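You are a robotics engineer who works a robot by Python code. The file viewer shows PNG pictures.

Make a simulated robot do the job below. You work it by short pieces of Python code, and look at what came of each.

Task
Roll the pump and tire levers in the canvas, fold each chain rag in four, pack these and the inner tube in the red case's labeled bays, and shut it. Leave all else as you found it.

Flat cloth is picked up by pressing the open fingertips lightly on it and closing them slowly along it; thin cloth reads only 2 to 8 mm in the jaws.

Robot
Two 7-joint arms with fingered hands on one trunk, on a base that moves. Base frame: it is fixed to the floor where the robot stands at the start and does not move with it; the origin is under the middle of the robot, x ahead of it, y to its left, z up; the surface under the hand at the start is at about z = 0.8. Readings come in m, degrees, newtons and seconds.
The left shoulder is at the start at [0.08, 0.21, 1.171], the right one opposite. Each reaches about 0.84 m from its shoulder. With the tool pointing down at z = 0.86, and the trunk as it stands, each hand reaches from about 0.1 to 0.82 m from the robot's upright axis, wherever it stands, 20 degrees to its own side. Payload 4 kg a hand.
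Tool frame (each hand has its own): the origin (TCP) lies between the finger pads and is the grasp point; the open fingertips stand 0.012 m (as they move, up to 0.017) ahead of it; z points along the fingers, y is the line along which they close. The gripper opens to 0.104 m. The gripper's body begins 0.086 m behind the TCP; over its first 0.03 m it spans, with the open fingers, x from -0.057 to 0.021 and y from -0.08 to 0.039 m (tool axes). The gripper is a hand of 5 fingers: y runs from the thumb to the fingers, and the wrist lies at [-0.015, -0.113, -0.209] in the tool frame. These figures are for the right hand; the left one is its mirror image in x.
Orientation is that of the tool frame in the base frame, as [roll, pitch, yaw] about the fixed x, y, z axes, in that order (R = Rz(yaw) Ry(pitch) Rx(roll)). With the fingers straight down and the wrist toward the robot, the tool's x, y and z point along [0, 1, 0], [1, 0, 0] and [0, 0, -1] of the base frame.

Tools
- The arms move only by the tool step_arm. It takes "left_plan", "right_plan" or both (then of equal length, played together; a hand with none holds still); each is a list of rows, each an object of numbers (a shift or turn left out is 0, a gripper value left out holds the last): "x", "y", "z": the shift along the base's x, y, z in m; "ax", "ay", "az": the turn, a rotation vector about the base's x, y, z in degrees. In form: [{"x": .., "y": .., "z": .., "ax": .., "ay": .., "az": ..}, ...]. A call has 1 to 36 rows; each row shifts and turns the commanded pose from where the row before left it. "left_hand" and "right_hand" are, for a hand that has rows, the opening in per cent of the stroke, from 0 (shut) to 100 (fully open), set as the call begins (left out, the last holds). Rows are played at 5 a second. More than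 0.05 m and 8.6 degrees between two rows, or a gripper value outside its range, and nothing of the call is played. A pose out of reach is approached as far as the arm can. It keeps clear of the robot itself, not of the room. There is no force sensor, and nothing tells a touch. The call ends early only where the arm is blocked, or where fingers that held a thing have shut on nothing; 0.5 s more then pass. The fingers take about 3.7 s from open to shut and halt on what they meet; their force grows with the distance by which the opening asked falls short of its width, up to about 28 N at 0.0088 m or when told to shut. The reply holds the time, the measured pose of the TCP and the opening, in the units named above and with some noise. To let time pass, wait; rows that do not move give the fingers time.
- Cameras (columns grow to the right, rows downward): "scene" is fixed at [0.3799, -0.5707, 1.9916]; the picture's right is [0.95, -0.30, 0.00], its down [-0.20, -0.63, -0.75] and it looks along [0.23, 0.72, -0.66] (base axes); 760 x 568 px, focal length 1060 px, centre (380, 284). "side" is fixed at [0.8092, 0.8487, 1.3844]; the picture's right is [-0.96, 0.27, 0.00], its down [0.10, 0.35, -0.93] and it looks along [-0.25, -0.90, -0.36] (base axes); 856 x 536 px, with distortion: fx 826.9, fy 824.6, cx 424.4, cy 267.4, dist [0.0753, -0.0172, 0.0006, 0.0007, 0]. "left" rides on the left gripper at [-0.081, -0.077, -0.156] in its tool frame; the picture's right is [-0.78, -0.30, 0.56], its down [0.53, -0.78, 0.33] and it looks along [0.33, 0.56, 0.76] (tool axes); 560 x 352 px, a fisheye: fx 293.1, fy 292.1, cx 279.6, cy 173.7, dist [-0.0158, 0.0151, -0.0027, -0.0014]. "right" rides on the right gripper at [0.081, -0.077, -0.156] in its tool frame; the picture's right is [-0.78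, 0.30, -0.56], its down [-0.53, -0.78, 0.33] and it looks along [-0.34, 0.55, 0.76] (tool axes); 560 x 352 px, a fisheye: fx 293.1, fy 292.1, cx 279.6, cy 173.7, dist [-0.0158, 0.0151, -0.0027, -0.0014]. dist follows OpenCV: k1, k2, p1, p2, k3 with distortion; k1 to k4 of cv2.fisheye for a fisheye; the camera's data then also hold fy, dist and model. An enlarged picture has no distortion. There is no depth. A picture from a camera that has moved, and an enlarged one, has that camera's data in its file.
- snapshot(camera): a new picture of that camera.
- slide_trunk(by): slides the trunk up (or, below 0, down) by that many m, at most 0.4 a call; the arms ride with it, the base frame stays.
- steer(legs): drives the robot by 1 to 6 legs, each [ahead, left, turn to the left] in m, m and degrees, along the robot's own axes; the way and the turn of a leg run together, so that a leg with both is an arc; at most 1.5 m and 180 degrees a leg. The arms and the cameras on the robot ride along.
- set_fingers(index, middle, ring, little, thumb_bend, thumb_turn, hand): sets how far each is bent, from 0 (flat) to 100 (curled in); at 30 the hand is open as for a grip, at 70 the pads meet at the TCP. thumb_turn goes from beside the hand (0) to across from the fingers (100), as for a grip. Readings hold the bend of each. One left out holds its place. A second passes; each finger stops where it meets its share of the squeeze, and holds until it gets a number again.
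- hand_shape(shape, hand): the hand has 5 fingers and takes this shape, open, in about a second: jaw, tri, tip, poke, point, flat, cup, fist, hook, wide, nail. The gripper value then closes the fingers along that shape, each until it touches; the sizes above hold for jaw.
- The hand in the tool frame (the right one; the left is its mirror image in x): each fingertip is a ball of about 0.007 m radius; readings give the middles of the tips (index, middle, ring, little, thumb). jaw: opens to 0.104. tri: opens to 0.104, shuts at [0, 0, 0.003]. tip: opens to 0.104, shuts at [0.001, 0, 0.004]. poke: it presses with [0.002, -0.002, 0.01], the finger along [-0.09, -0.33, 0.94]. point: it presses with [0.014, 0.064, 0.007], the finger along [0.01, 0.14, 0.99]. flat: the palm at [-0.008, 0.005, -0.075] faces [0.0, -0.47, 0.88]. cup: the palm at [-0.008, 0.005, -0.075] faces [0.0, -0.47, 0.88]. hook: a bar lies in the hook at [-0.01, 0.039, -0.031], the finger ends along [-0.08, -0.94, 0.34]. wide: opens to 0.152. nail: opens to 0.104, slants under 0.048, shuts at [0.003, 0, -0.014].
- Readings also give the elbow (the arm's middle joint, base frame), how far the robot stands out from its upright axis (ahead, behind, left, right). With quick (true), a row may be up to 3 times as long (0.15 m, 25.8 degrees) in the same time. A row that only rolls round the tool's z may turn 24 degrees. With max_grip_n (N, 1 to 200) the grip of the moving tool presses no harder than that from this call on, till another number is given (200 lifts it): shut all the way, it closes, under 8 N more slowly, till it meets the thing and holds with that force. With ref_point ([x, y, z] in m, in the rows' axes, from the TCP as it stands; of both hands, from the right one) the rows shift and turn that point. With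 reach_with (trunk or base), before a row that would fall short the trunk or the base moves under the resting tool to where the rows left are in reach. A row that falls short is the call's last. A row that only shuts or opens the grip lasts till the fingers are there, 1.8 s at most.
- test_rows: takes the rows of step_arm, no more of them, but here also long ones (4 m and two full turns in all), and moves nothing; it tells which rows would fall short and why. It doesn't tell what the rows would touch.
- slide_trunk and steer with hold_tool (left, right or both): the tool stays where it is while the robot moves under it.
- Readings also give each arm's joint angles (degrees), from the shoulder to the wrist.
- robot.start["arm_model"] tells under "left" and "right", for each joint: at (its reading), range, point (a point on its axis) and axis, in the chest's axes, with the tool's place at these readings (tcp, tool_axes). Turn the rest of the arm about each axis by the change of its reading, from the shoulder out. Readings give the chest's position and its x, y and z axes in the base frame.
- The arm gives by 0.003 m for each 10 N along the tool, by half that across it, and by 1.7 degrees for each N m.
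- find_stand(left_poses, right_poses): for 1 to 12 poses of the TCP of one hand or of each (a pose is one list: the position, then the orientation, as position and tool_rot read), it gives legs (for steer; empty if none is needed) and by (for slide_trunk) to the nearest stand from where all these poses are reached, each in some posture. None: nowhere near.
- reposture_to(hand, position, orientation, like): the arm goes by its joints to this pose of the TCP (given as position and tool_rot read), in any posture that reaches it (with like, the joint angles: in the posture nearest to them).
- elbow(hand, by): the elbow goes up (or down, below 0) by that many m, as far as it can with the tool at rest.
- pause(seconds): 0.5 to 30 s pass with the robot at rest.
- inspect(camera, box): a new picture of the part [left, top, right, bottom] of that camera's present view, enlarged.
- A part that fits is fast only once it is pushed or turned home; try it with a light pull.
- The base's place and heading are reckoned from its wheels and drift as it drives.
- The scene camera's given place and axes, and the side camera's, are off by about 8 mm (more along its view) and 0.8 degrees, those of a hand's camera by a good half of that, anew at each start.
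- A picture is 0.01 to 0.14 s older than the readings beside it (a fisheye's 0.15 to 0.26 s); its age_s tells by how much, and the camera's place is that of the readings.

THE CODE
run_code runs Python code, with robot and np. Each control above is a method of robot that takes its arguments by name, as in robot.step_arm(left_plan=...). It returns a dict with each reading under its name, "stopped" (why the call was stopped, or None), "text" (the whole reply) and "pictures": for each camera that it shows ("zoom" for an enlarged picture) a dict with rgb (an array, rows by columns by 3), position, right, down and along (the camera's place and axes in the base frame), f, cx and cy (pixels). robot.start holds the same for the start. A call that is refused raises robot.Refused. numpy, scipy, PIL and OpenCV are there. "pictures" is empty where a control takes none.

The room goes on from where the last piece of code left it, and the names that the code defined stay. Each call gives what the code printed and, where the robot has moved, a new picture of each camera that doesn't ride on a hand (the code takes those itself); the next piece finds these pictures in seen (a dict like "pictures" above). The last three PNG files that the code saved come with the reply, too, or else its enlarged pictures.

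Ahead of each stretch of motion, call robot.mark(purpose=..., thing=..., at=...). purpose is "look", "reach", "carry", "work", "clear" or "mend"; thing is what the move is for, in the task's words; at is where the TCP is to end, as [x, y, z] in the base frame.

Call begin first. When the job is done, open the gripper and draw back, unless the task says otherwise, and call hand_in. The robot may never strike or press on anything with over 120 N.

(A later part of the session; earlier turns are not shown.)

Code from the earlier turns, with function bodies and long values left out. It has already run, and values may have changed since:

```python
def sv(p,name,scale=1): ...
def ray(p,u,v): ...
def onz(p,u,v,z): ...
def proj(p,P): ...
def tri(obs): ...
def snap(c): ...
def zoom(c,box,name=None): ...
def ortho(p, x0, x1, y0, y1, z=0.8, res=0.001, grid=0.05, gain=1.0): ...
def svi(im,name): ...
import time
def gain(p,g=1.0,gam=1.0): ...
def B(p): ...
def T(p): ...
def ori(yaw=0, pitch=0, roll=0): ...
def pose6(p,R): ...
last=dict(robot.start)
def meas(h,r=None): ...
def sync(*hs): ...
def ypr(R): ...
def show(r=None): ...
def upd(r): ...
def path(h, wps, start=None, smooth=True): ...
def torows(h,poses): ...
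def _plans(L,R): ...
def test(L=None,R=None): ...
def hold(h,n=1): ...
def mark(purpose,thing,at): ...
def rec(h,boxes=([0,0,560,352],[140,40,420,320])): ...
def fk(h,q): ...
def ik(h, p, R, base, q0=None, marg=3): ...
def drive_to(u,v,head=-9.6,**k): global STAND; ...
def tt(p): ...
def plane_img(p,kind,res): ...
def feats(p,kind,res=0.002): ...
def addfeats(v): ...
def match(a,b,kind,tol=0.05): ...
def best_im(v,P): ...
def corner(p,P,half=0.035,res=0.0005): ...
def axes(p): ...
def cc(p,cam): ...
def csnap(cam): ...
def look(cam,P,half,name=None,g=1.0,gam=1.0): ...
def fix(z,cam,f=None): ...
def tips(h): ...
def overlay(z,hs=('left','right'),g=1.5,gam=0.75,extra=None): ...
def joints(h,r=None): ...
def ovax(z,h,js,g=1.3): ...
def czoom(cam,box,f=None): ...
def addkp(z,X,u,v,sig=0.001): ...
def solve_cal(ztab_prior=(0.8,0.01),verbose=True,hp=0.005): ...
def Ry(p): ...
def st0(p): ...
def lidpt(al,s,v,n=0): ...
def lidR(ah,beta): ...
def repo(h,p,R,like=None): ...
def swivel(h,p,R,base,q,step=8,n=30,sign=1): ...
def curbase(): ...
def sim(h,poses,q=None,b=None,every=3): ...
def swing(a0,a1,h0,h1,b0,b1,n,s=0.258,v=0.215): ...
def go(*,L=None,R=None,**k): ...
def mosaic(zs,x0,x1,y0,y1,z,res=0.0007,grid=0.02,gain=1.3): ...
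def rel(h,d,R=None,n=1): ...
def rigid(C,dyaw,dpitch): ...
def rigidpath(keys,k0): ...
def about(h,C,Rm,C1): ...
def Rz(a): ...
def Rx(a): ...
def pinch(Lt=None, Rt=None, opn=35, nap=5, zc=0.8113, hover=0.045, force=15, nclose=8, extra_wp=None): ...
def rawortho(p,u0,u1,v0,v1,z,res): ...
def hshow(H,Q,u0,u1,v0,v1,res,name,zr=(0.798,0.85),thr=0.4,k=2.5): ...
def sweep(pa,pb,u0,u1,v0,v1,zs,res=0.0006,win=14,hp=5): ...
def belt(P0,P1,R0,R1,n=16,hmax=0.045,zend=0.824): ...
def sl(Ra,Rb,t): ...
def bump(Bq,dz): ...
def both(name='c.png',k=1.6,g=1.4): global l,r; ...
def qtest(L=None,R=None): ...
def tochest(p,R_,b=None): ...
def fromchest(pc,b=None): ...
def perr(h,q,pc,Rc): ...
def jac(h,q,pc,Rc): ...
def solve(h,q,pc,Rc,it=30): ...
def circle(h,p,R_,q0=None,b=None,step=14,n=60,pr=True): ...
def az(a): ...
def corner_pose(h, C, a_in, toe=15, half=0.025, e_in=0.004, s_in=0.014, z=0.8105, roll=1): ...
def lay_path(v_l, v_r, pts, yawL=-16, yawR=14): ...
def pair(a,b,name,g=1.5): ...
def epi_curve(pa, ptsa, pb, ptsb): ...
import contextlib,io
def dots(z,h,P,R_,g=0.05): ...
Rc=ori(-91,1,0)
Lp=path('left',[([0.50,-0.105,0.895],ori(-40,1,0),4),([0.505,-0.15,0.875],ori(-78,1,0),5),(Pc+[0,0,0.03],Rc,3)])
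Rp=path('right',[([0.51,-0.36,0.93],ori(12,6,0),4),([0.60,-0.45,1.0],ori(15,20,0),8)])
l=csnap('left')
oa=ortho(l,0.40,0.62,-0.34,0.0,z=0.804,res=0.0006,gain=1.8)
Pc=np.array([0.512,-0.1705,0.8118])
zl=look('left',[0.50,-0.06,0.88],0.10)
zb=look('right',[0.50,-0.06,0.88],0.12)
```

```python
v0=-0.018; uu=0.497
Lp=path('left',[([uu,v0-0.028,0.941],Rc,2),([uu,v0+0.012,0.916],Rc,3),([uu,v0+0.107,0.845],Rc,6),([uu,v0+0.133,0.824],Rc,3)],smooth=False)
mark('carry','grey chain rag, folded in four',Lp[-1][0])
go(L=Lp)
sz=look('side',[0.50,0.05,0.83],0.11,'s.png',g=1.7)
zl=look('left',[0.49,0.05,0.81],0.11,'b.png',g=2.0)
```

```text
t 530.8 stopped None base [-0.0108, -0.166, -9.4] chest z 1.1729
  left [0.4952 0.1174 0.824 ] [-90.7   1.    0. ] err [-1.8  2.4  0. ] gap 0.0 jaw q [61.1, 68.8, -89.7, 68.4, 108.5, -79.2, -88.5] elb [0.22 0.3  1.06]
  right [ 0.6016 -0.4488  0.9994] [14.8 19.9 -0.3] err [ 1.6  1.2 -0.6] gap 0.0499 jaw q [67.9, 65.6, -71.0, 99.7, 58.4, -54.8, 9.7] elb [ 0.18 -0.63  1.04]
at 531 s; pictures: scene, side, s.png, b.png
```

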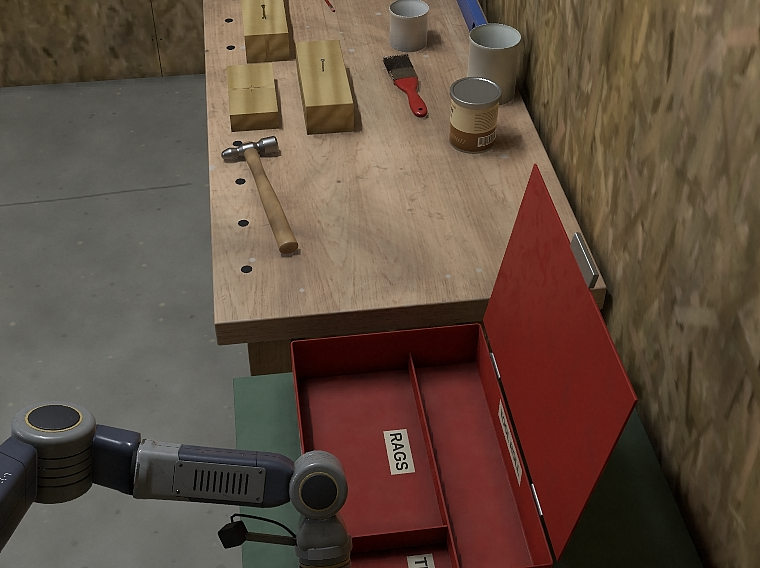

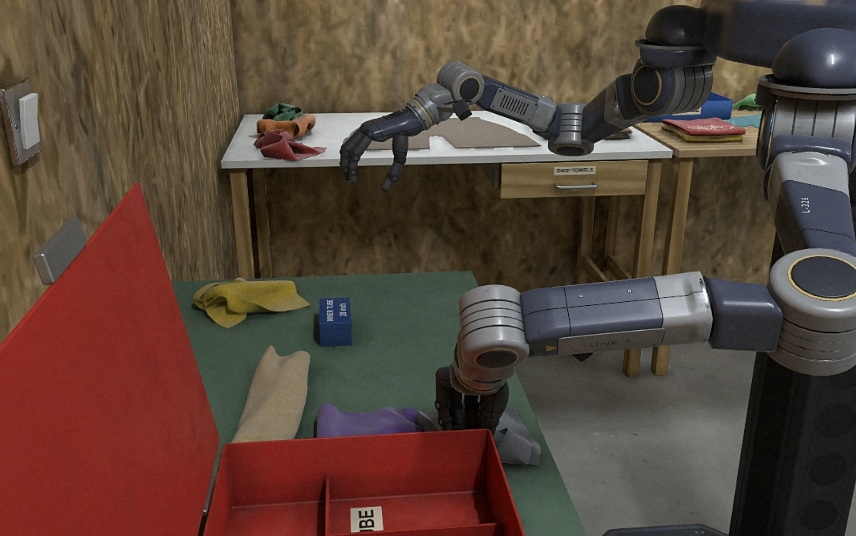

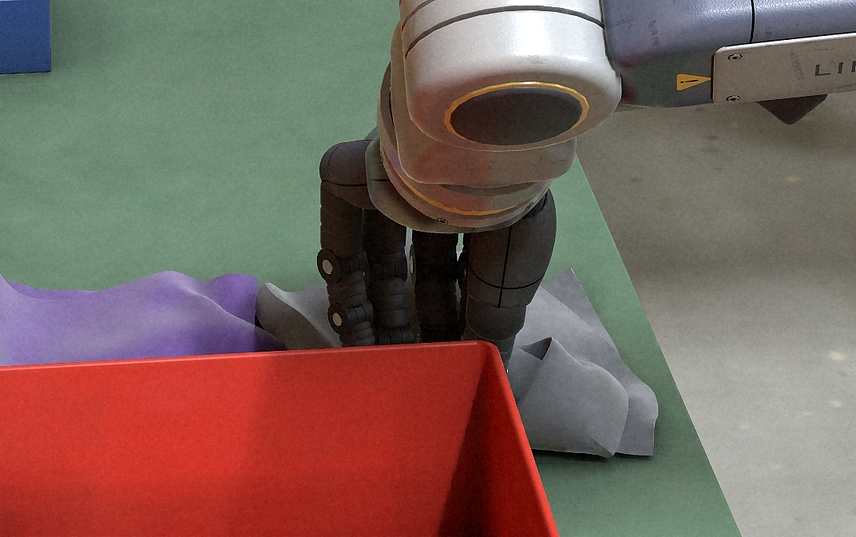

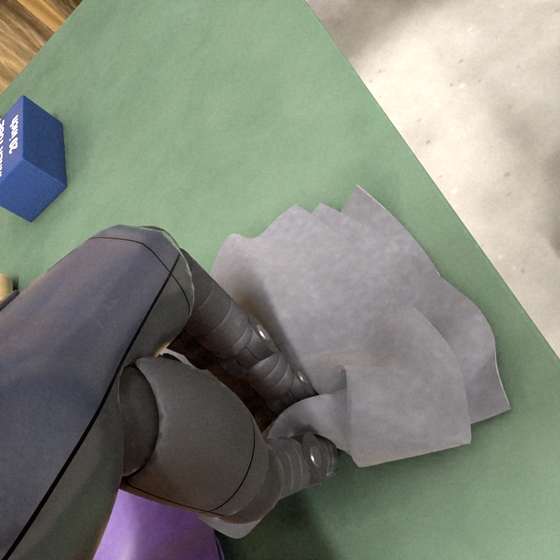

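```python
mark('clear','grey chain rag',[0.53,0.02,0.98])
Lp=path('left',[([uu,0.113,0.826],Rc,5),([uu,0.105,0.90],Rc,4),([0.53,0.02,0.98],ori(-65,5,0),6)],smooth=False)
go(L=Lp,lh=30)
zl=look('left',[0.55,0.07,0.81],0.16)
svi(ortho(zl,0.40,0.74,-0.08,0.20,z=0.81,res=0.0006,gain=1.8),'o.png')
sz=look('side',[0.52,0.05,0.83],0.11,'s.png',g=1.7)
```

```text
t 534.9 stopped None base [-0.0108, -0.166, -9.4] chest z 1.1734
  left [0.5292 0.0216 0.98  ] [-64.9   4.9   0.3] err [-0.8  1.6  0. ] gap 0.0316 jaw q [59.2, 83.5, -82.1, 89.5, 108.8, -63.9, -40.0] elb [0.23 0.31 1.14]
  right [ 0.6016 -0.449   0.9993] [14.8 19.9 -0.3] err [ 1.6  1.  -0.7] gap 0.0499 jaw q [67.9, 65.6, -71.1, 99.7, 58.4, -54.8, 9.6] elb [ 0.18 -0.63  1.04]
at 535 s; pictures: scene, side, o.png, s.png
```

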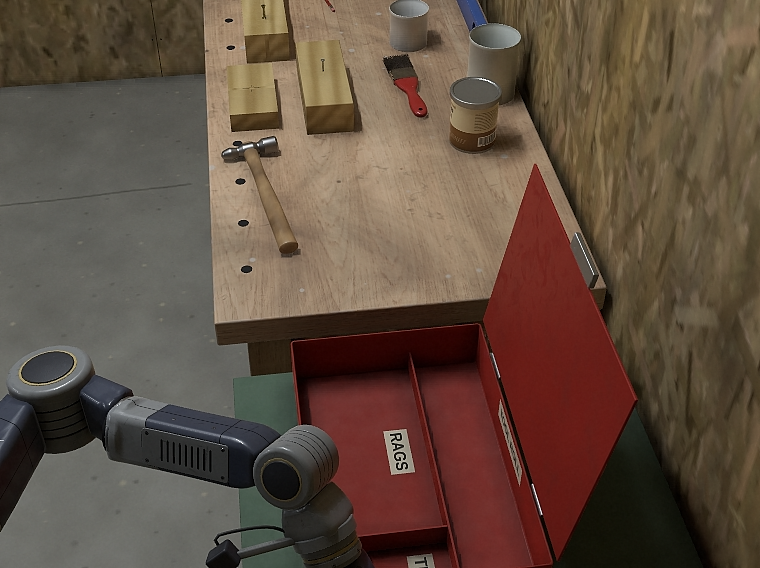

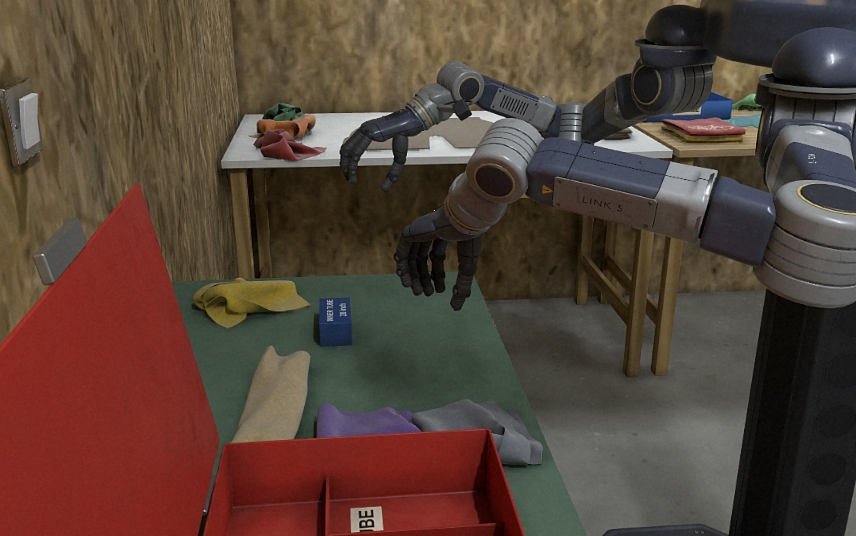

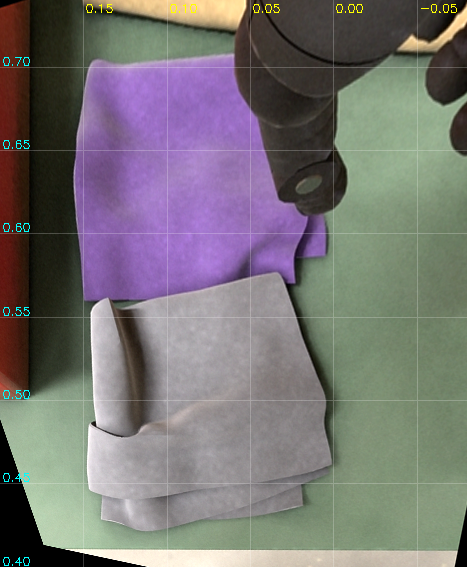

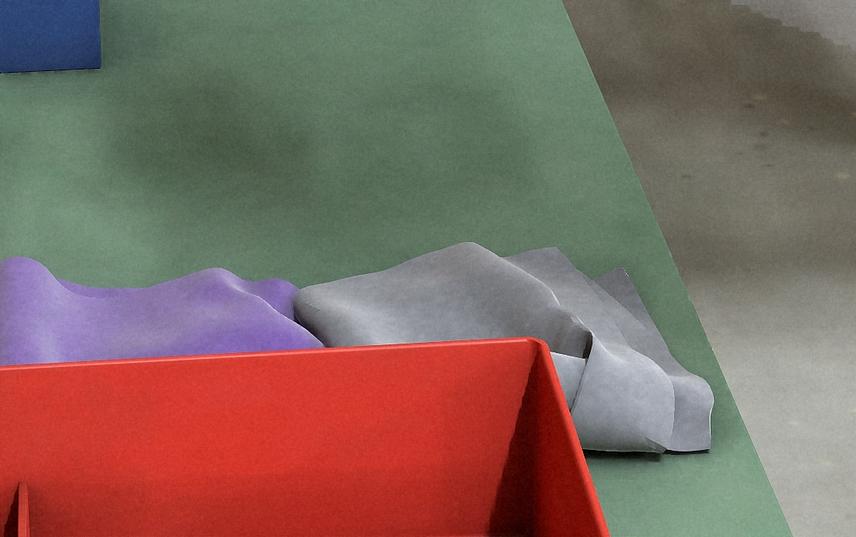

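```python
Y=[0.81,-0.38,0.815]
zs=look('side',Y,0.075,'s.png',g=1.3)
zb=look('right',Y,0.12); zl=look('left',Y,0.12); pair(zl,zb,'b.png',1.4)
svi(ortho(zb,0.68,0.95,-0.54,-0.24,z=0.803,res=0.0004,gain=1.4),'o.png')
```

```text
at 535 s; pictures: s.png, b.png, o.png
```

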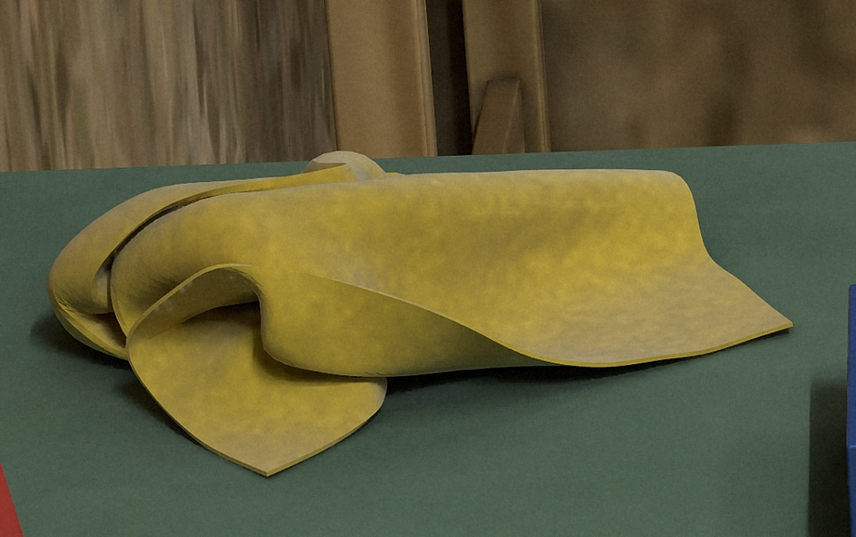

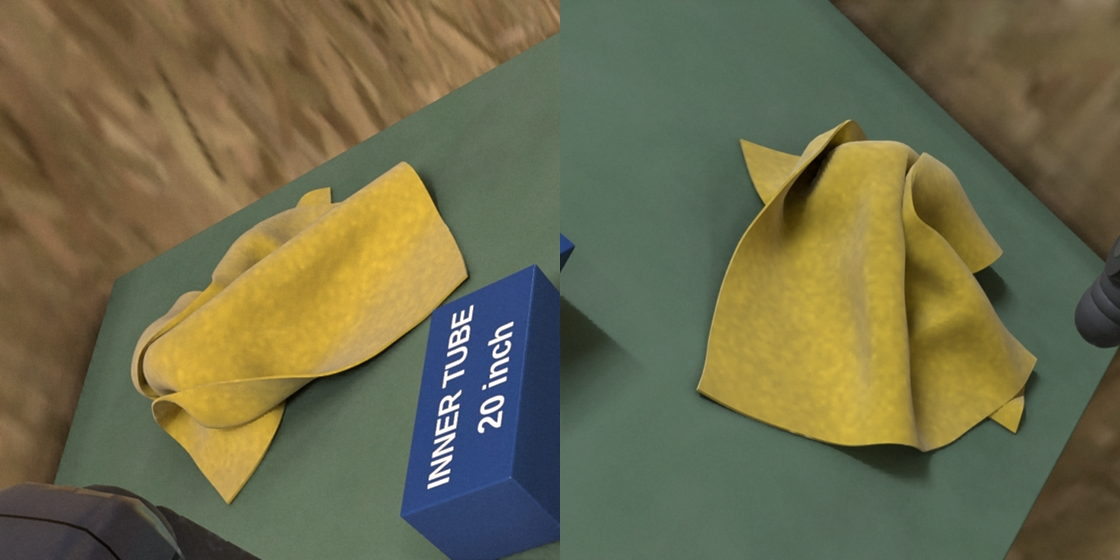

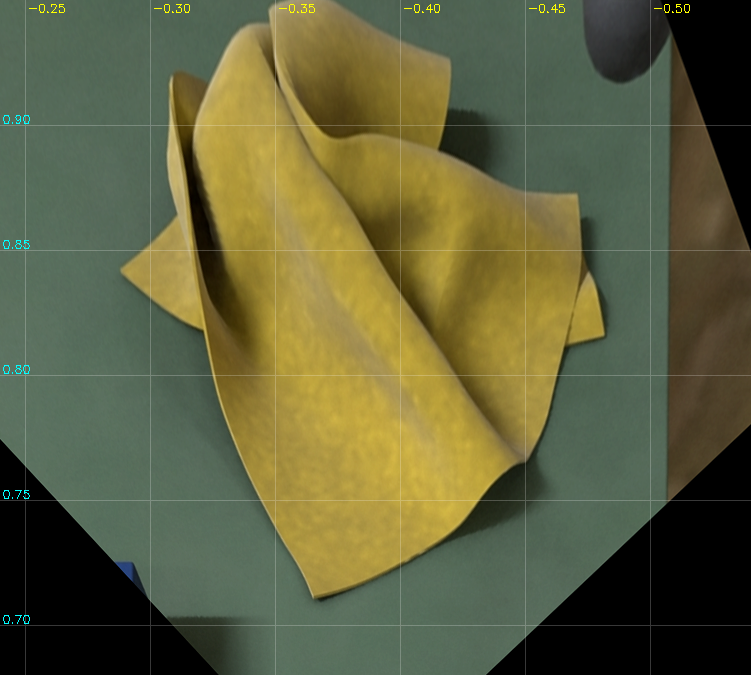

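```python
print('K1',tri([(zs,792,326),(zl,468,276),(zb,137,390)]))
print('K2',tri([(zs,268,475),(zl,230,503),(zb,181,139)]))
print('K3?',tri([(zl,330,188),(zb,477,358)]),tri([(zl,330,188),(zb,457,432)]))
print('ridge end',tri([(zl,404,162),(zb,362,450)]), tri([(zs,680,175),(zb,362,450)]))
z1=look('right',[0.855,-0.46,0.81],0.05); z2=look('left',[0.855,-0.46,0.81],0.06); pair(z2,z1,'b.png',1.5)
z3=look('side',[0.855,-0.46,0.81],0.04,'s.png',g=1.4)
print({k:v for k,v in last.items() if 'out' in k or 'stand' in k})
```

```text
K1 (array([ 0.7127, -0.3644,  0.8016]), array([0.002 , 0.0025, 0.001 ]))
K2 (array([ 0.8449, -0.2865,  0.8004]), array([0.002 , 0.0016, 0.001 ]))
K3? (array([ 0.8182, -0.4629,  0.8248]), array([0.0153, 0.0153])) (array([ 0.8241, -0.4836,  0.7989]), array([0.0012, 0.0012]))
ridge end (array([ 0.7562, -0.4482,  0.8137]), array([0.0007, 0.0007])) (array([ 0.7462, -0.4462,  0.8167]), array([0.0043, 0.0043]))
{'stands out': [0.64, 0.27, 0.54, 0.54], "left joints allow a turn about the tool's z of": [130.0, -50.0], "right joints allow a turn about the tool's z of": [160.0, -170.0], 'left hand out of reach, approached as far as the arm can': 'row 1'}
at 535 s; pictures: b.png, s.png
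```

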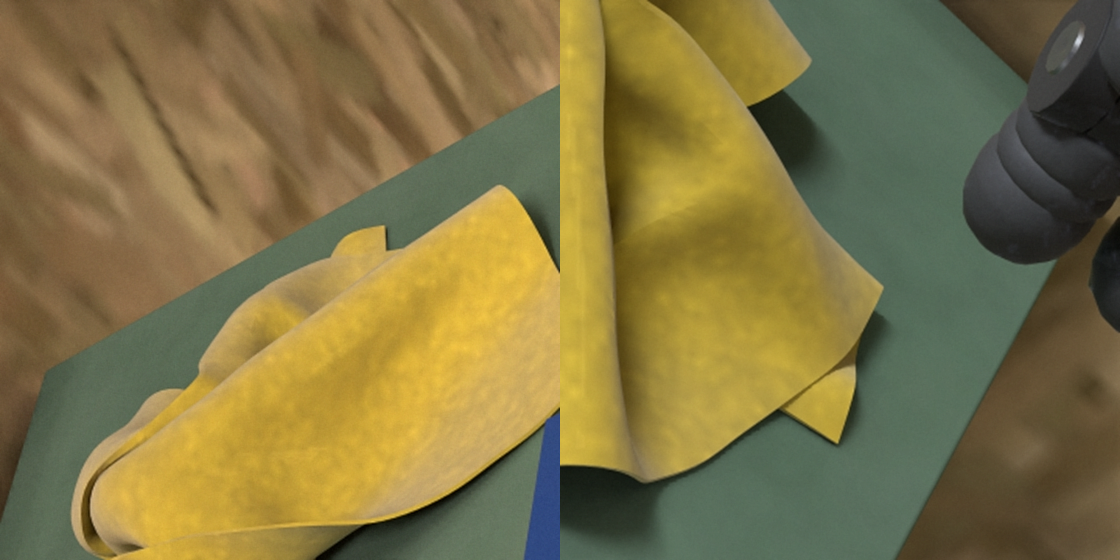

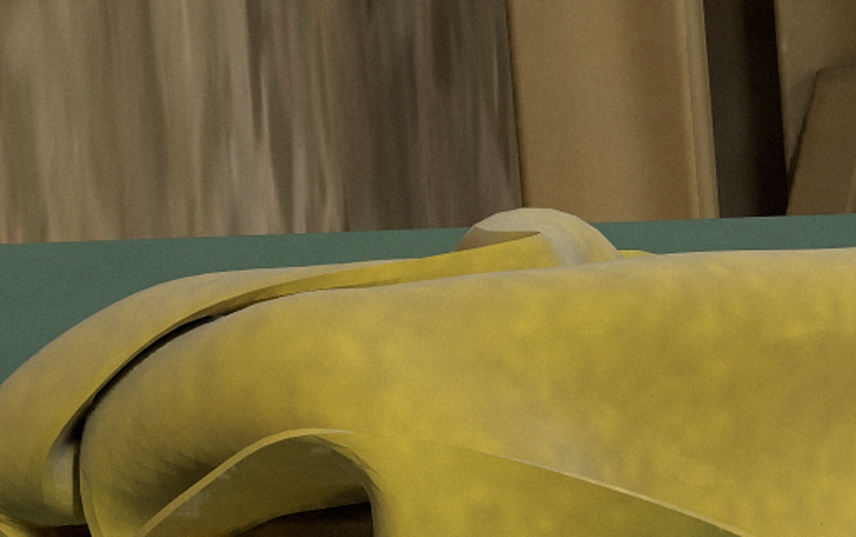

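```python
K1=np.array([0.712,-0.365,0]); th=K1+0.011*az(-68)+0.013*az(25)
for psi in (-55,-45):
    PY=th+0.030*az(psi); PY[2]=0.8105; RY=ori(psi,1.5,1)
    Rp=path('right',[([0.69,-0.42,0.93],ori(-15,10,0),6),(PY+[0,0,0.035],RY,7),(PY,RY,3)])
    print(psi,PY); qtest(R=Rp); sim('right',Rp,every=8)
    circle('right',PY,RY)
```

```text
-55 [ 0.7451 -0.3943  0.8105]
every row is in reach
   7 [ 0.712 -0.411  0.906] [ 30.  67. -71.  65.  24. -72.  61.] elb [ 0.33 -0.53  1.05] wr [ 0.57 -0.37  1.1 ]
   15 [ 0.745 -0.394  0.81 ] [  1.  71. -66.  17.  22. -68.  82.] elb [ 0.38 -0.4   1.07] wr [ 0.66 -0.31  1.02]
    [ -1  71 -59  14  17 -66  81] elb [ 0.38 -0.39  1.07] ok 12
    [ -4  69 -28  13 -11 -67  77] elb [ 0.37 -0.37  1.05] ok 11
    [ -7  68   2  13 -39 -65  73] elb [ 0.36 -0.34  1.04] ok 11
    [-11  69  33  13 -67 -62  71] elb [ 0.36 -0.32  1.05] ok 11
    [-13  71  63  13 -96 -59  71] elb [ 0.37 -0.3   1.07] ok 11
    [ -14   75   92   13 -126  -56   72] elb [ 0.37 -0.29  1.1 ] ok 11
    [ -13   78  121   13 -156  -54   75] elb [ 0.38 -0.29  1.12] ok 8
    [-11  80 149  13 173 -53  79] elb [ 0.39 -0.31  1.14] X j5 -9
    [ -7  81 177  13 142 -55  83] elb [ 0.39 -0.34  1.15] X j3 -30
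    [  -4   80 -155   13  112  -57   85] elb [ 0.39 -0.37  1.14] X j3 -8
    [  -1   78 -126   13   82  -61   86] elb [ 0.39 -0.39  1.12] ok 11
    [  0  75 -96  13  52 -64  84] elb [ 0.39 -0.4   1.1 ] ok 11
-45 [ 0.7491 -0.3909  0.8105]
every row is in reach
   7 [ 0.713 -0.41   0.906] [ 30.  67. -71.  65.  25. -70.  58.] elb [ 0.32 -0.53  1.05] wr [ 0.57 -0.37  1.1 ]
   15 [ 0.749 -0.391  0.81 ] [  6.  69. -67.  25.  24. -65.  75.] elb [ 0.37 -0.43  1.06] wr [ 0.65 -0.32  1.02]
    [  5  69 -62  23  20 -64  73] elb [ 0.37 -0.42  1.06] ok 21
    [  6  74 -93  23  47 -61  79] elb [ 0.38 -0.43  1.09] ok 21
    [   4   80 -122   23   76  -55   82] elb [ 0.39 -0.42  1.13] ok 21
    [   0   84 -151   23  105  -49   82] elb [ 0.4  -0.39  1.16] X j3 -4
    [  -6   85 -179   23  136  -45   78] elb [ 0.4  -0.35  1.17] X j3 -32
    [-11  84 155  23 167 -42  71] elb [ 0.39 -0.31  1.16] X j3 -8
    [ -15   81  130   23 -161  -42   64] elb [ 0.38 -0.29  1.14] ok 3
    [ -17   76  103   23 -130  -45   57] elb [ 0.37 -0.27  1.11] ok 21
    [ -17   71   75   23 -100  -50   54] elb [ 0.36 -0.28  1.07] ok 21
    [-14  66  45  23 -71 -56  55] elb [ 0.35 -0.3   1.04] ok 21
    [ -9  63  14  23 -44 -61  58] elb [ 0.35 -0.33  1.02] ok 21
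    [ -2  63 -17  23 -18 -64  64] elb [ 0.36 -0.37  1.02] ok 21
    [  3  66 -49  23   8 -64  70] elb [ 0.37 -0.41  1.04] ok 21
at 535 s; pictures: scene, side
```

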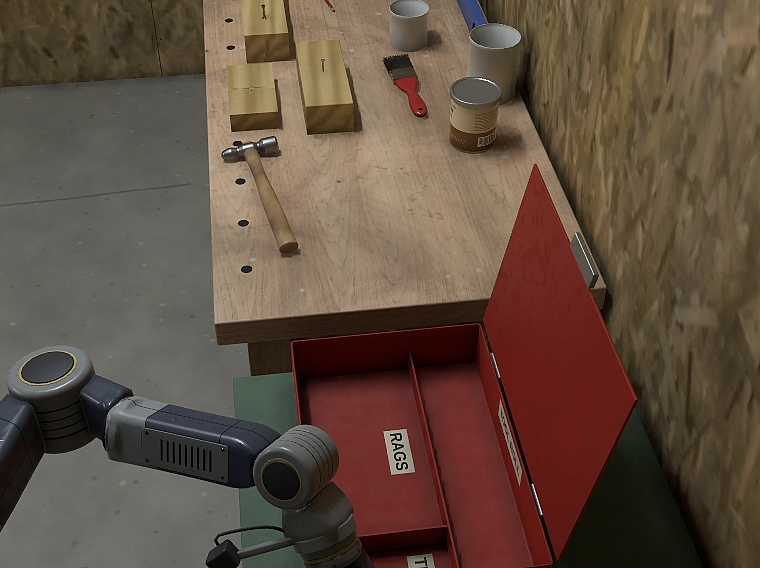

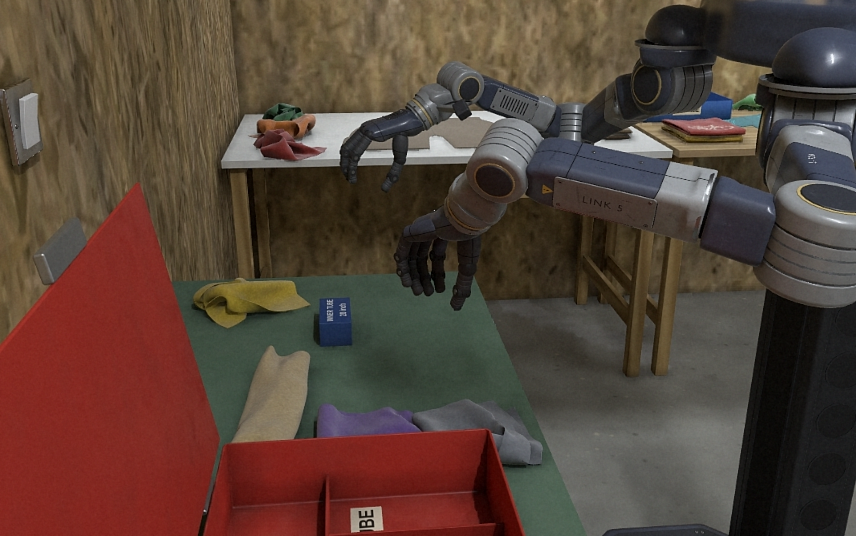

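```python
psi=-50; PY=th+0.031*az(psi); PY[2]=0.8105; RY=ori(psi,1.5,1)
Rp=path('right',[([0.69,-0.42,0.93],ori(-15,10,0),6),(PY+[0,0,0.035],RY,7)])
mark('reach','yellow chain rag, nearest corner',PY)
go(R=Rp,rh=45)
zr=look('right',[0.745,-0.39,0.805],0.065)
svi(dots(zr,'right',PY,RY,0.047),'b.png')
zs=look('side',[0.76,-0.39,0.82],0.06,'s.png',g=1.4)
```

```text
t 538.7 stopped None base [-0.0108, -0.1659, -9.4] chest z 1.1732
  left [0.5288 0.0226 0.9794] [-64.9   5.    0.2] err [-1.2  2.6 -0.6] gap 0.0316 jaw q [59.4, 83.5, -82.0, 89.7, 108.8, -63.9, -40.0] elb [0.23 0.31 1.14]
  right [ 0.75  -0.392  0.845] [-50.    1.4   0.6] err [ 2.1  1.4 -0.5] gap 0.0468 jaw q [5.9, 71.7, -64.3, 26.9, 22.1, -71.9, 76.5] elb [ 0.38 -0.42  1.07]
at 539 s; pictures: scene, side, b.png, s.png
```

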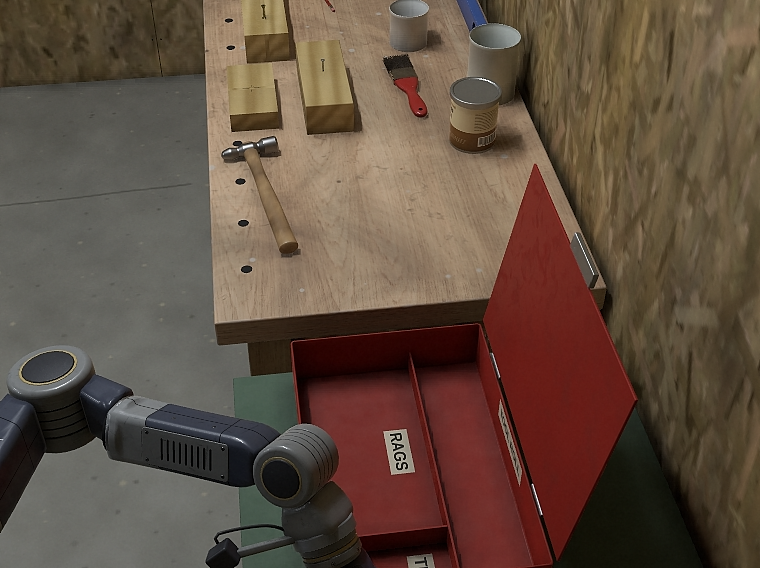

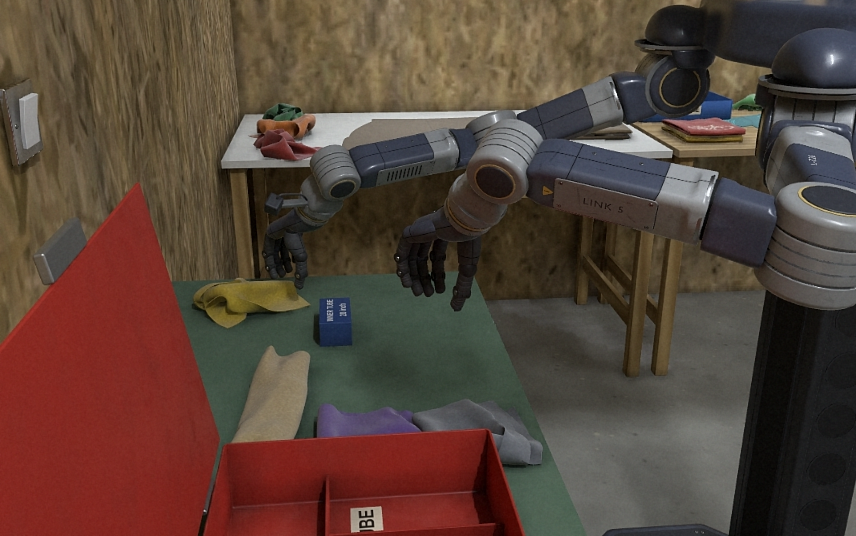

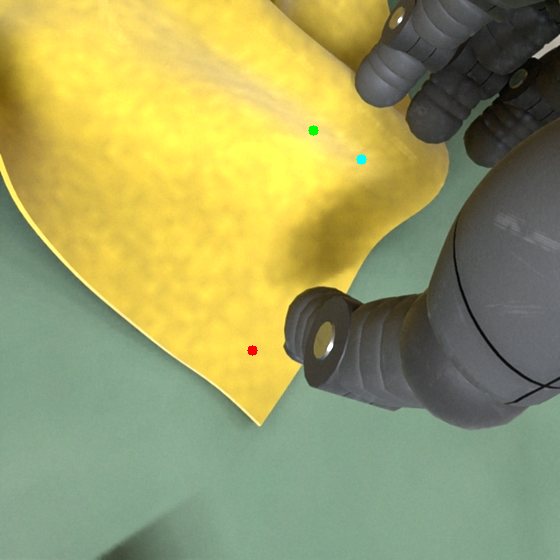

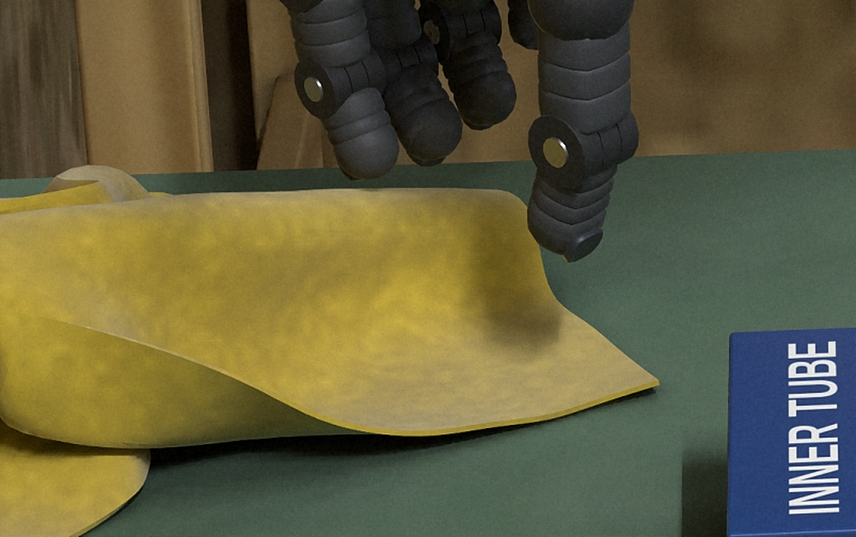

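```python
PY=th-0.002*az(psi)+0.0285*az(psi)-np.array([0.001,0.001,0]); PY[2]=0.8105
go(R=path('right',[(PY+[0,0,0.012],RY,2),(PY,RY,2)]),rh=40)
go(R=hold('right',11),rh=0,max_grip_n=7.5)
zr=look('right',[0.745,-0.39,0.81],0.065,'b.png',g=1.3)
zs=look('side',[0.76,-0.39,0.82],0.06,'s.png',g=1.4)
```

```text
t 540.0 stopped None base [-0.0108, -0.1659, -9.4] chest z 1.1733
  left [0.5282 0.0231 0.9796] [-64.9   5.    0.3] err [-1.8  3.1 -0.4] gap 0.0316 jaw q [59.4, 83.5, -82.1, 89.7, 108.8, -63.9, -40.0] elb [0.23 0.31 1.14]
  right [ 0.7459 -0.3898  0.8133] [-50.    1.5   0.7] err [2.  1.2 2.8] gap 0.0415 jaw q [4.4, 69.2, -64.3, 23.9, 20.7, -68.0, 78.2] elb [ 0.37 -0.42  1.06]
t 544.2 stopped None base [-0.0108, -0.166, -9.4] chest z 1.1732
  left [0.5285 0.023  0.9796] [-64.9   5.    0.2] err [-1.5  3.  -0.4] gap 0.0316 jaw q [59.3, 83.5, -82.1, 89.6, 108.8, -63.9, -40.0] elb [0.23 0.31 1.14]
  right [ 0.7464 -0.3896  0.814 ] [-49.9   1.6   0.7] err [2.5 1.4 3.5] gap 0.0 jaw q [4.3, 69.3, -64.3, 23.8, 20.7, -68.0, 78.2] elb [ 0.37 -0.42  1.06]
at 544 s; pictures: scene, side, b.png, s.png
```

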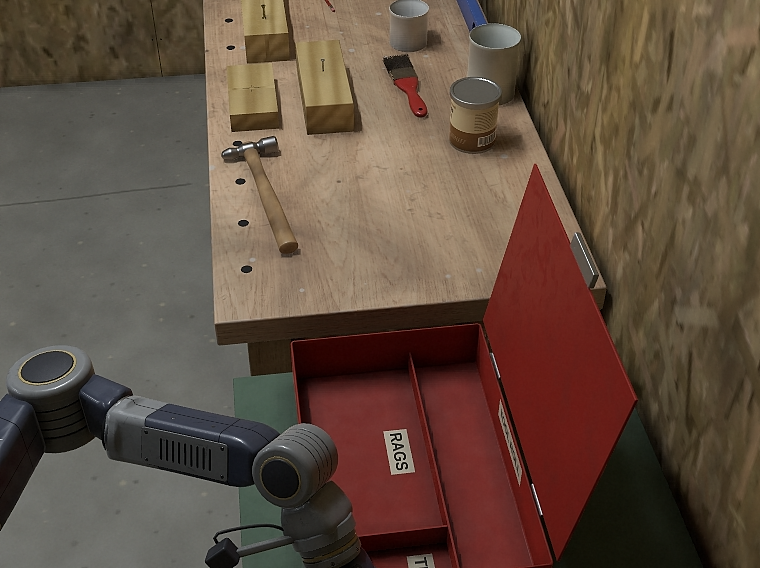

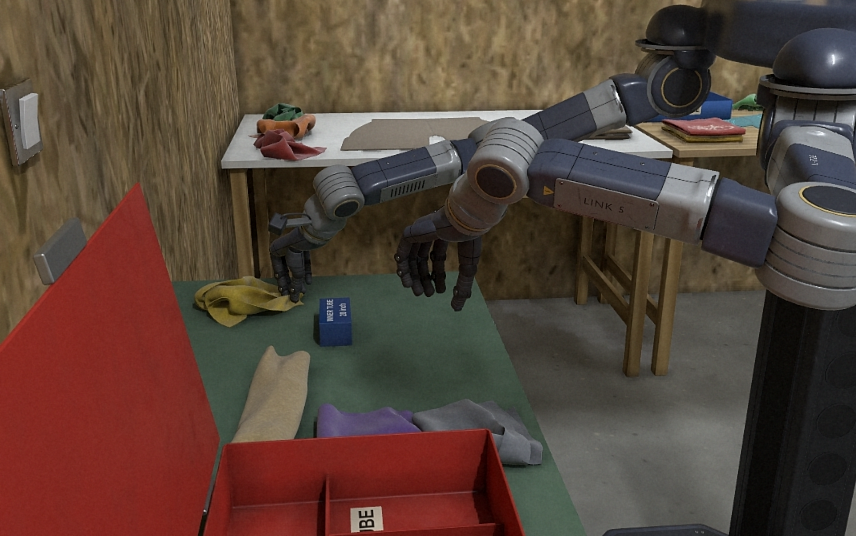

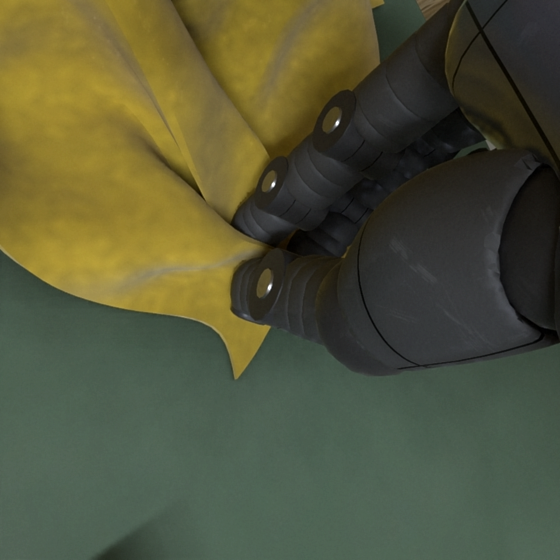

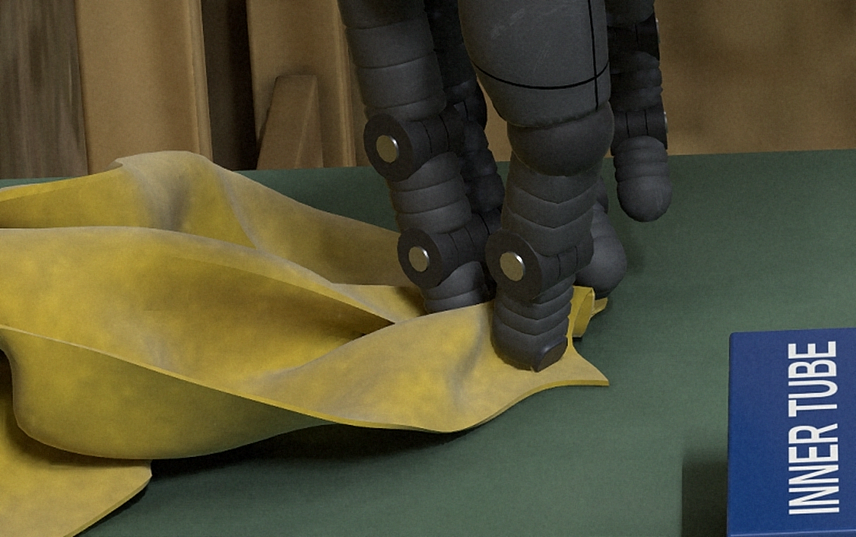

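```python
Rp=path('right',[([0.745,-0.393,0.87],ori(-48,3,1),4),([0.735,-0.395,1.02],ori(-35,10,0),6),([0.67,-0.39,1.18],ori(-15,12,0),7),([0.53,-0.30,1.165],ori(14,6,0),9)])
qtest(R=Rp); sim('right',Rp,every=6)
mark('carry','yellow chain rag',Rp[-1][0])
go(R=Rp,max_grip_n=15)
time.sleep(1.5) if 'time' in globals() else None
sz=look('side',[0.53,-0.28,1.0],0.21,'s.png',g=1.3)
zl=look('left',[0.53,-0.28,0.99],0.2); zb=look('right',[0.53,-0.28,0.98],0.12); pair(zl,zb,'b.png',1.5)
```

```text
every row is in reach
   5 [ 0.744 -0.394  0.915] [ 13.  73. -65.  44.  21. -79.  72.] elb [ 0.37 -0.46  1.08] wr [ 0.63 -0.32  1.11]
   11 [ 0.724 -0.395  1.076] [ 22.  85. -60.  61.  28. -88.  55.] elb [ 0.37 -0.5   1.14] wr [ 0.58 -0.34  1.26]
   17 [ 0.658 -0.387  1.18 ] [ 31.  92. -50.  76.  43. -95.  39.] elb [ 0.35 -0.54  1.17] wr [ 0.5  -0.37  1.36]
   23 [ 0.567 -0.329  1.173] [  33.   88.  -44.   93.   56. -103.   34.] elb [ 0.34 -0.55  1.15] wr [ 0.43 -0.36  1.37]
   25 [ 0.53  -0.3    1.165] [  32.   87.  -43.   99.   61. -105.   35.] elb [ 0.34 -0.55  1.14] wr [ 0.4  -0.35  1.36]
t 549.9 stopped None base [-0.0108, -0.1659, -9.4] chest z 1.172
  left [0.5288 0.0224 0.9796] [-65.    5.    0.2] err [-1.2  2.4 -0.4] gap 0.0316 jaw q [59.3, 83.6, -81.9, 89.6, 108.9, -64.0, -40.0] elb [0.23 0.31 1.14]
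  right [ 0.5307 -0.2992  1.1649] [13.8  5.8  0. ] err [ 0.7  0.8 -0.1] gap 0.0 jaw q [35.6, 91.3, -47.2, 99.4, 65.9, -101.1, 38.1] elb [ 0.33 -0.56  1.16]
at 552 s; pictures: scene, side, s.png, b.png
```

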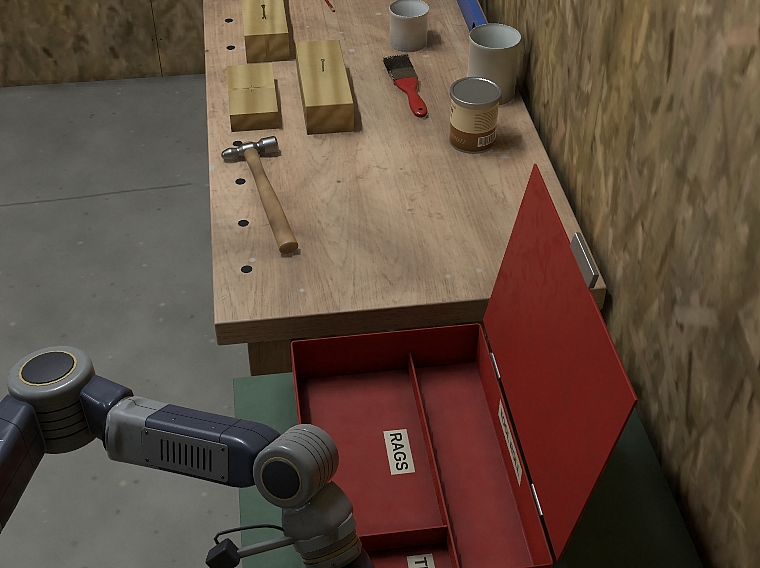

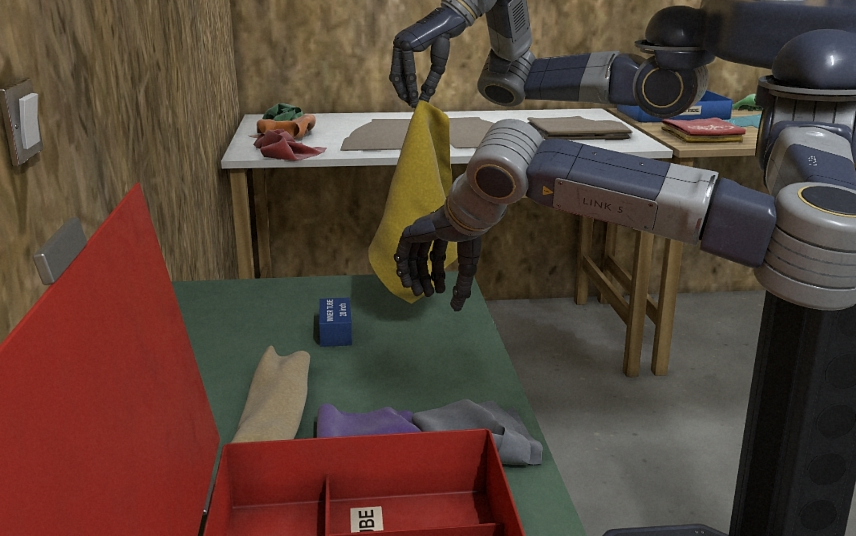

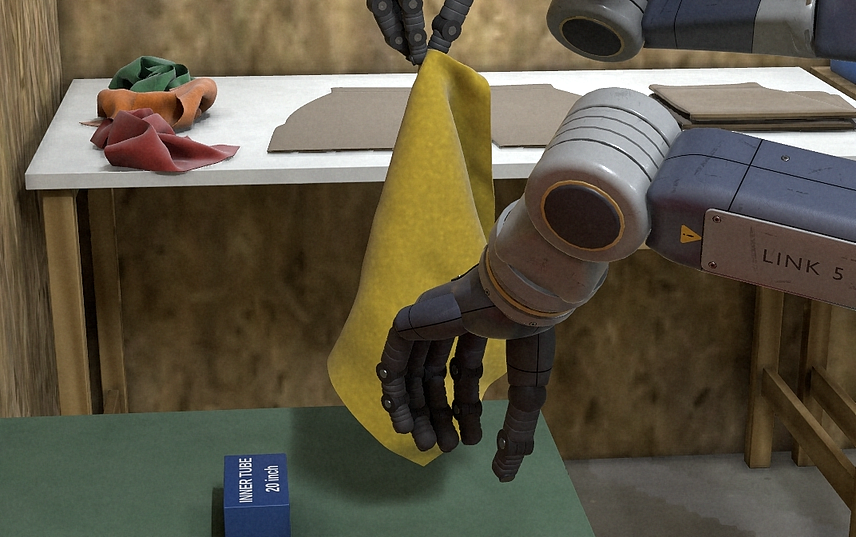

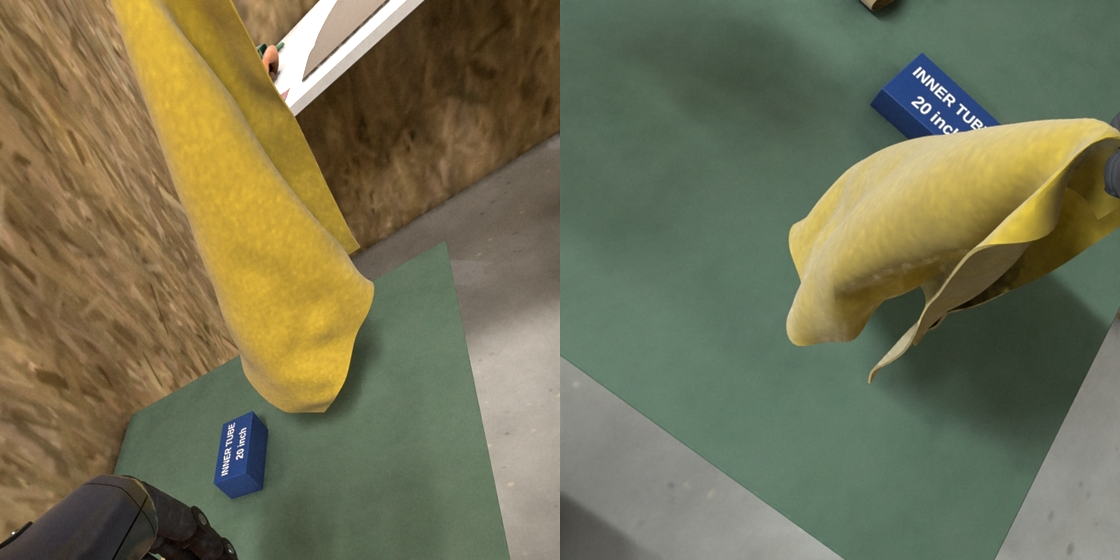

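```python
print('corner',tri([(zl,359,248),(zb,310,383)]))
print('edge',epi_curve(zl,[(345,220),(320,170),(295,120),(270,70),(245,20)],zb,[(310,383),(316,370),(350,340),(365,310),(395,265),(420,245),(460,242),(490,230),(505,190),(525,160)]))
print('near fold end',tri([(zl,374,285),(zb,230,340)]))
print('lowest',tri([(zl,326,412),(sz,424,466)]))
z1=look('left',[0.47,-0.30,0.95],0.07); z2=look('right',[0.48,-0.30,0.94],0.06); pair(z1,z2,'b.png',1.6)
```

```text
corner (array([ 0.4699, -0.3251,  0.9347]), array([0.0011, 0.0011]))
edge [(array([ 0.4723, -0.3179,  0.9641]), 0.0004), (array([ 0.4758, -0.3119,  1.0062]), 0.0001), (array([ 0.4782, -0.3043,  1.0416]), 0.0), (array([ 0.4801, -0.2966,  1.0712]), 0.0003), (array([ 0.4813, -0.291 ,  1.0958]), 0.0001)]
near fold end (array([ 0.4635, -0.2788,  0.9243]), array([0.0004, 0.0004]))
lowest (array([ 0.5376, -0.2361,  0.8516]), array([0.0001, 0.0001]))
at 553 s; pictures: b.png
```

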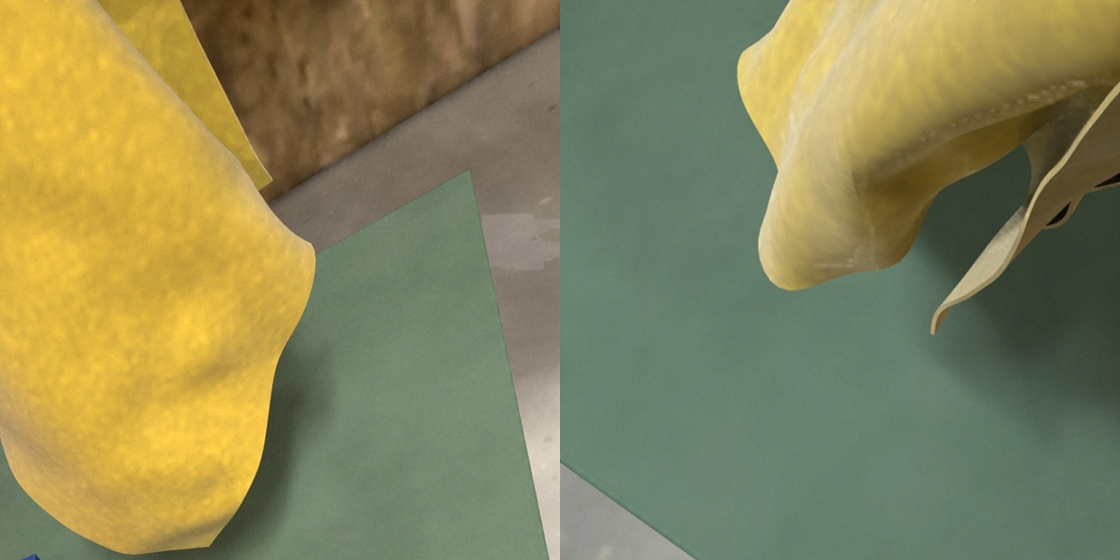

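```python
def okrange(h,p,R_):
    with contextlib.redirect_stdout(io.StringIO()):
        o=circle(h,np.array(p,float),R_,pr=False)
    return [(np.round(q).astype(int).tolist(),np.round(el,2).tolist(),round(float(m.min()))) for q,m,el in o if m.min()>0 and el[2]<1.25][::3]
for p,R_ in (([0.59,-0.31,1.16],ori(-35,15,0)),([0.59,-0.31,1.16],ori(-40,10,15)),([0.58,-0.33,1.16],ori(-40,20,10))):
    Rp=path('right',[(p,R_,10)]); print(p); sim('right',Rp,every=10)
Lp=path('left',[([0.47,-0.12,0.98],ori(-10,5,-25),10),([0.49,-0.24,0.94],ori(52,0,-52),10)])
sim('left',Lp,every=5)
for o in okrange('left',Lp[-1][0],Lp[-1][1]): print(o)
```

```text
[0.59, -0.31, 1.16]
   9 [ 0.59 -0.31  1.16] [  20.   99.  -66.   86.   41. -116.   79.] elb [ 0.37 -0.5   1.21] wr [ 0.44 -0.23  1.33]
[0.59, -0.31, 1.16]
   9 [ 0.59 -0.31  1.16] [  24.   94.  -59.   91.   40. -115.   90.] elb [ 0.36 -0.51  1.18] wr [ 0.43 -0.26  1.34]
[0.58, -0.33, 1.16]
   9 [ 0.58 -0.33  1.16] [  25.   95.  -65.   97.   34. -118.   89.] elb [ 0.36 -0.52  1.19] wr [ 0.41 -0.25  1.31]
   4 [ 0.488 -0.053  0.98 ] [ 61.  88. -91. 109.  90. -44.  14.] elb [0.22 0.31 1.16] wr [0.41 0.08 1.16]
   9 [ 0.47 -0.12  0.98] [ 51.  86. -92. 120.  53. -53.  81.] elb [0.27 0.29 1.15] wr [ 0.35 -0.    1.15]
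   14 [ 0.472 -0.182  0.968] [ 29.  68. -95. 123.  14. -84. 126.] elb [0.33 0.2  1.06] wr [ 0.29 -0.1   1.11]
   19 [ 0.49 -0.24  0.94] [   1.   55.  -89.  103.   -5. -107.  155.] elb [0.34 0.07 1.  ] wr [ 0.28 -0.22  1.06]
([-7, 33, -64, 103, -29, -99, 132], [0.25, 0.04, 0.92], 16)
([1, 62, -94, 103, 2, -106, 161], [0.36, 0.07, 1.03], 9)
([-98, 98, 124, 103, 127, -6, -152], [0.04, -0.25, 1.23], 9)
([-102, 92, 117, 103, -141, -5, 123], [0.01, -0.25, 1.19], 5)
([-105, 36, 68, 103, -67, -60, 98], [0.03, -0.12, 0.93], 2)
([-75, 21, 24, 103, -54, -78, 109], [0.11, -0.05, 0.89], 32)
([-36, 20, -23, 103, -45, -88, 117], [0.17, -0.0, 0.88], 27)
at 553 s; pictures: none, as the robot has not moved
```

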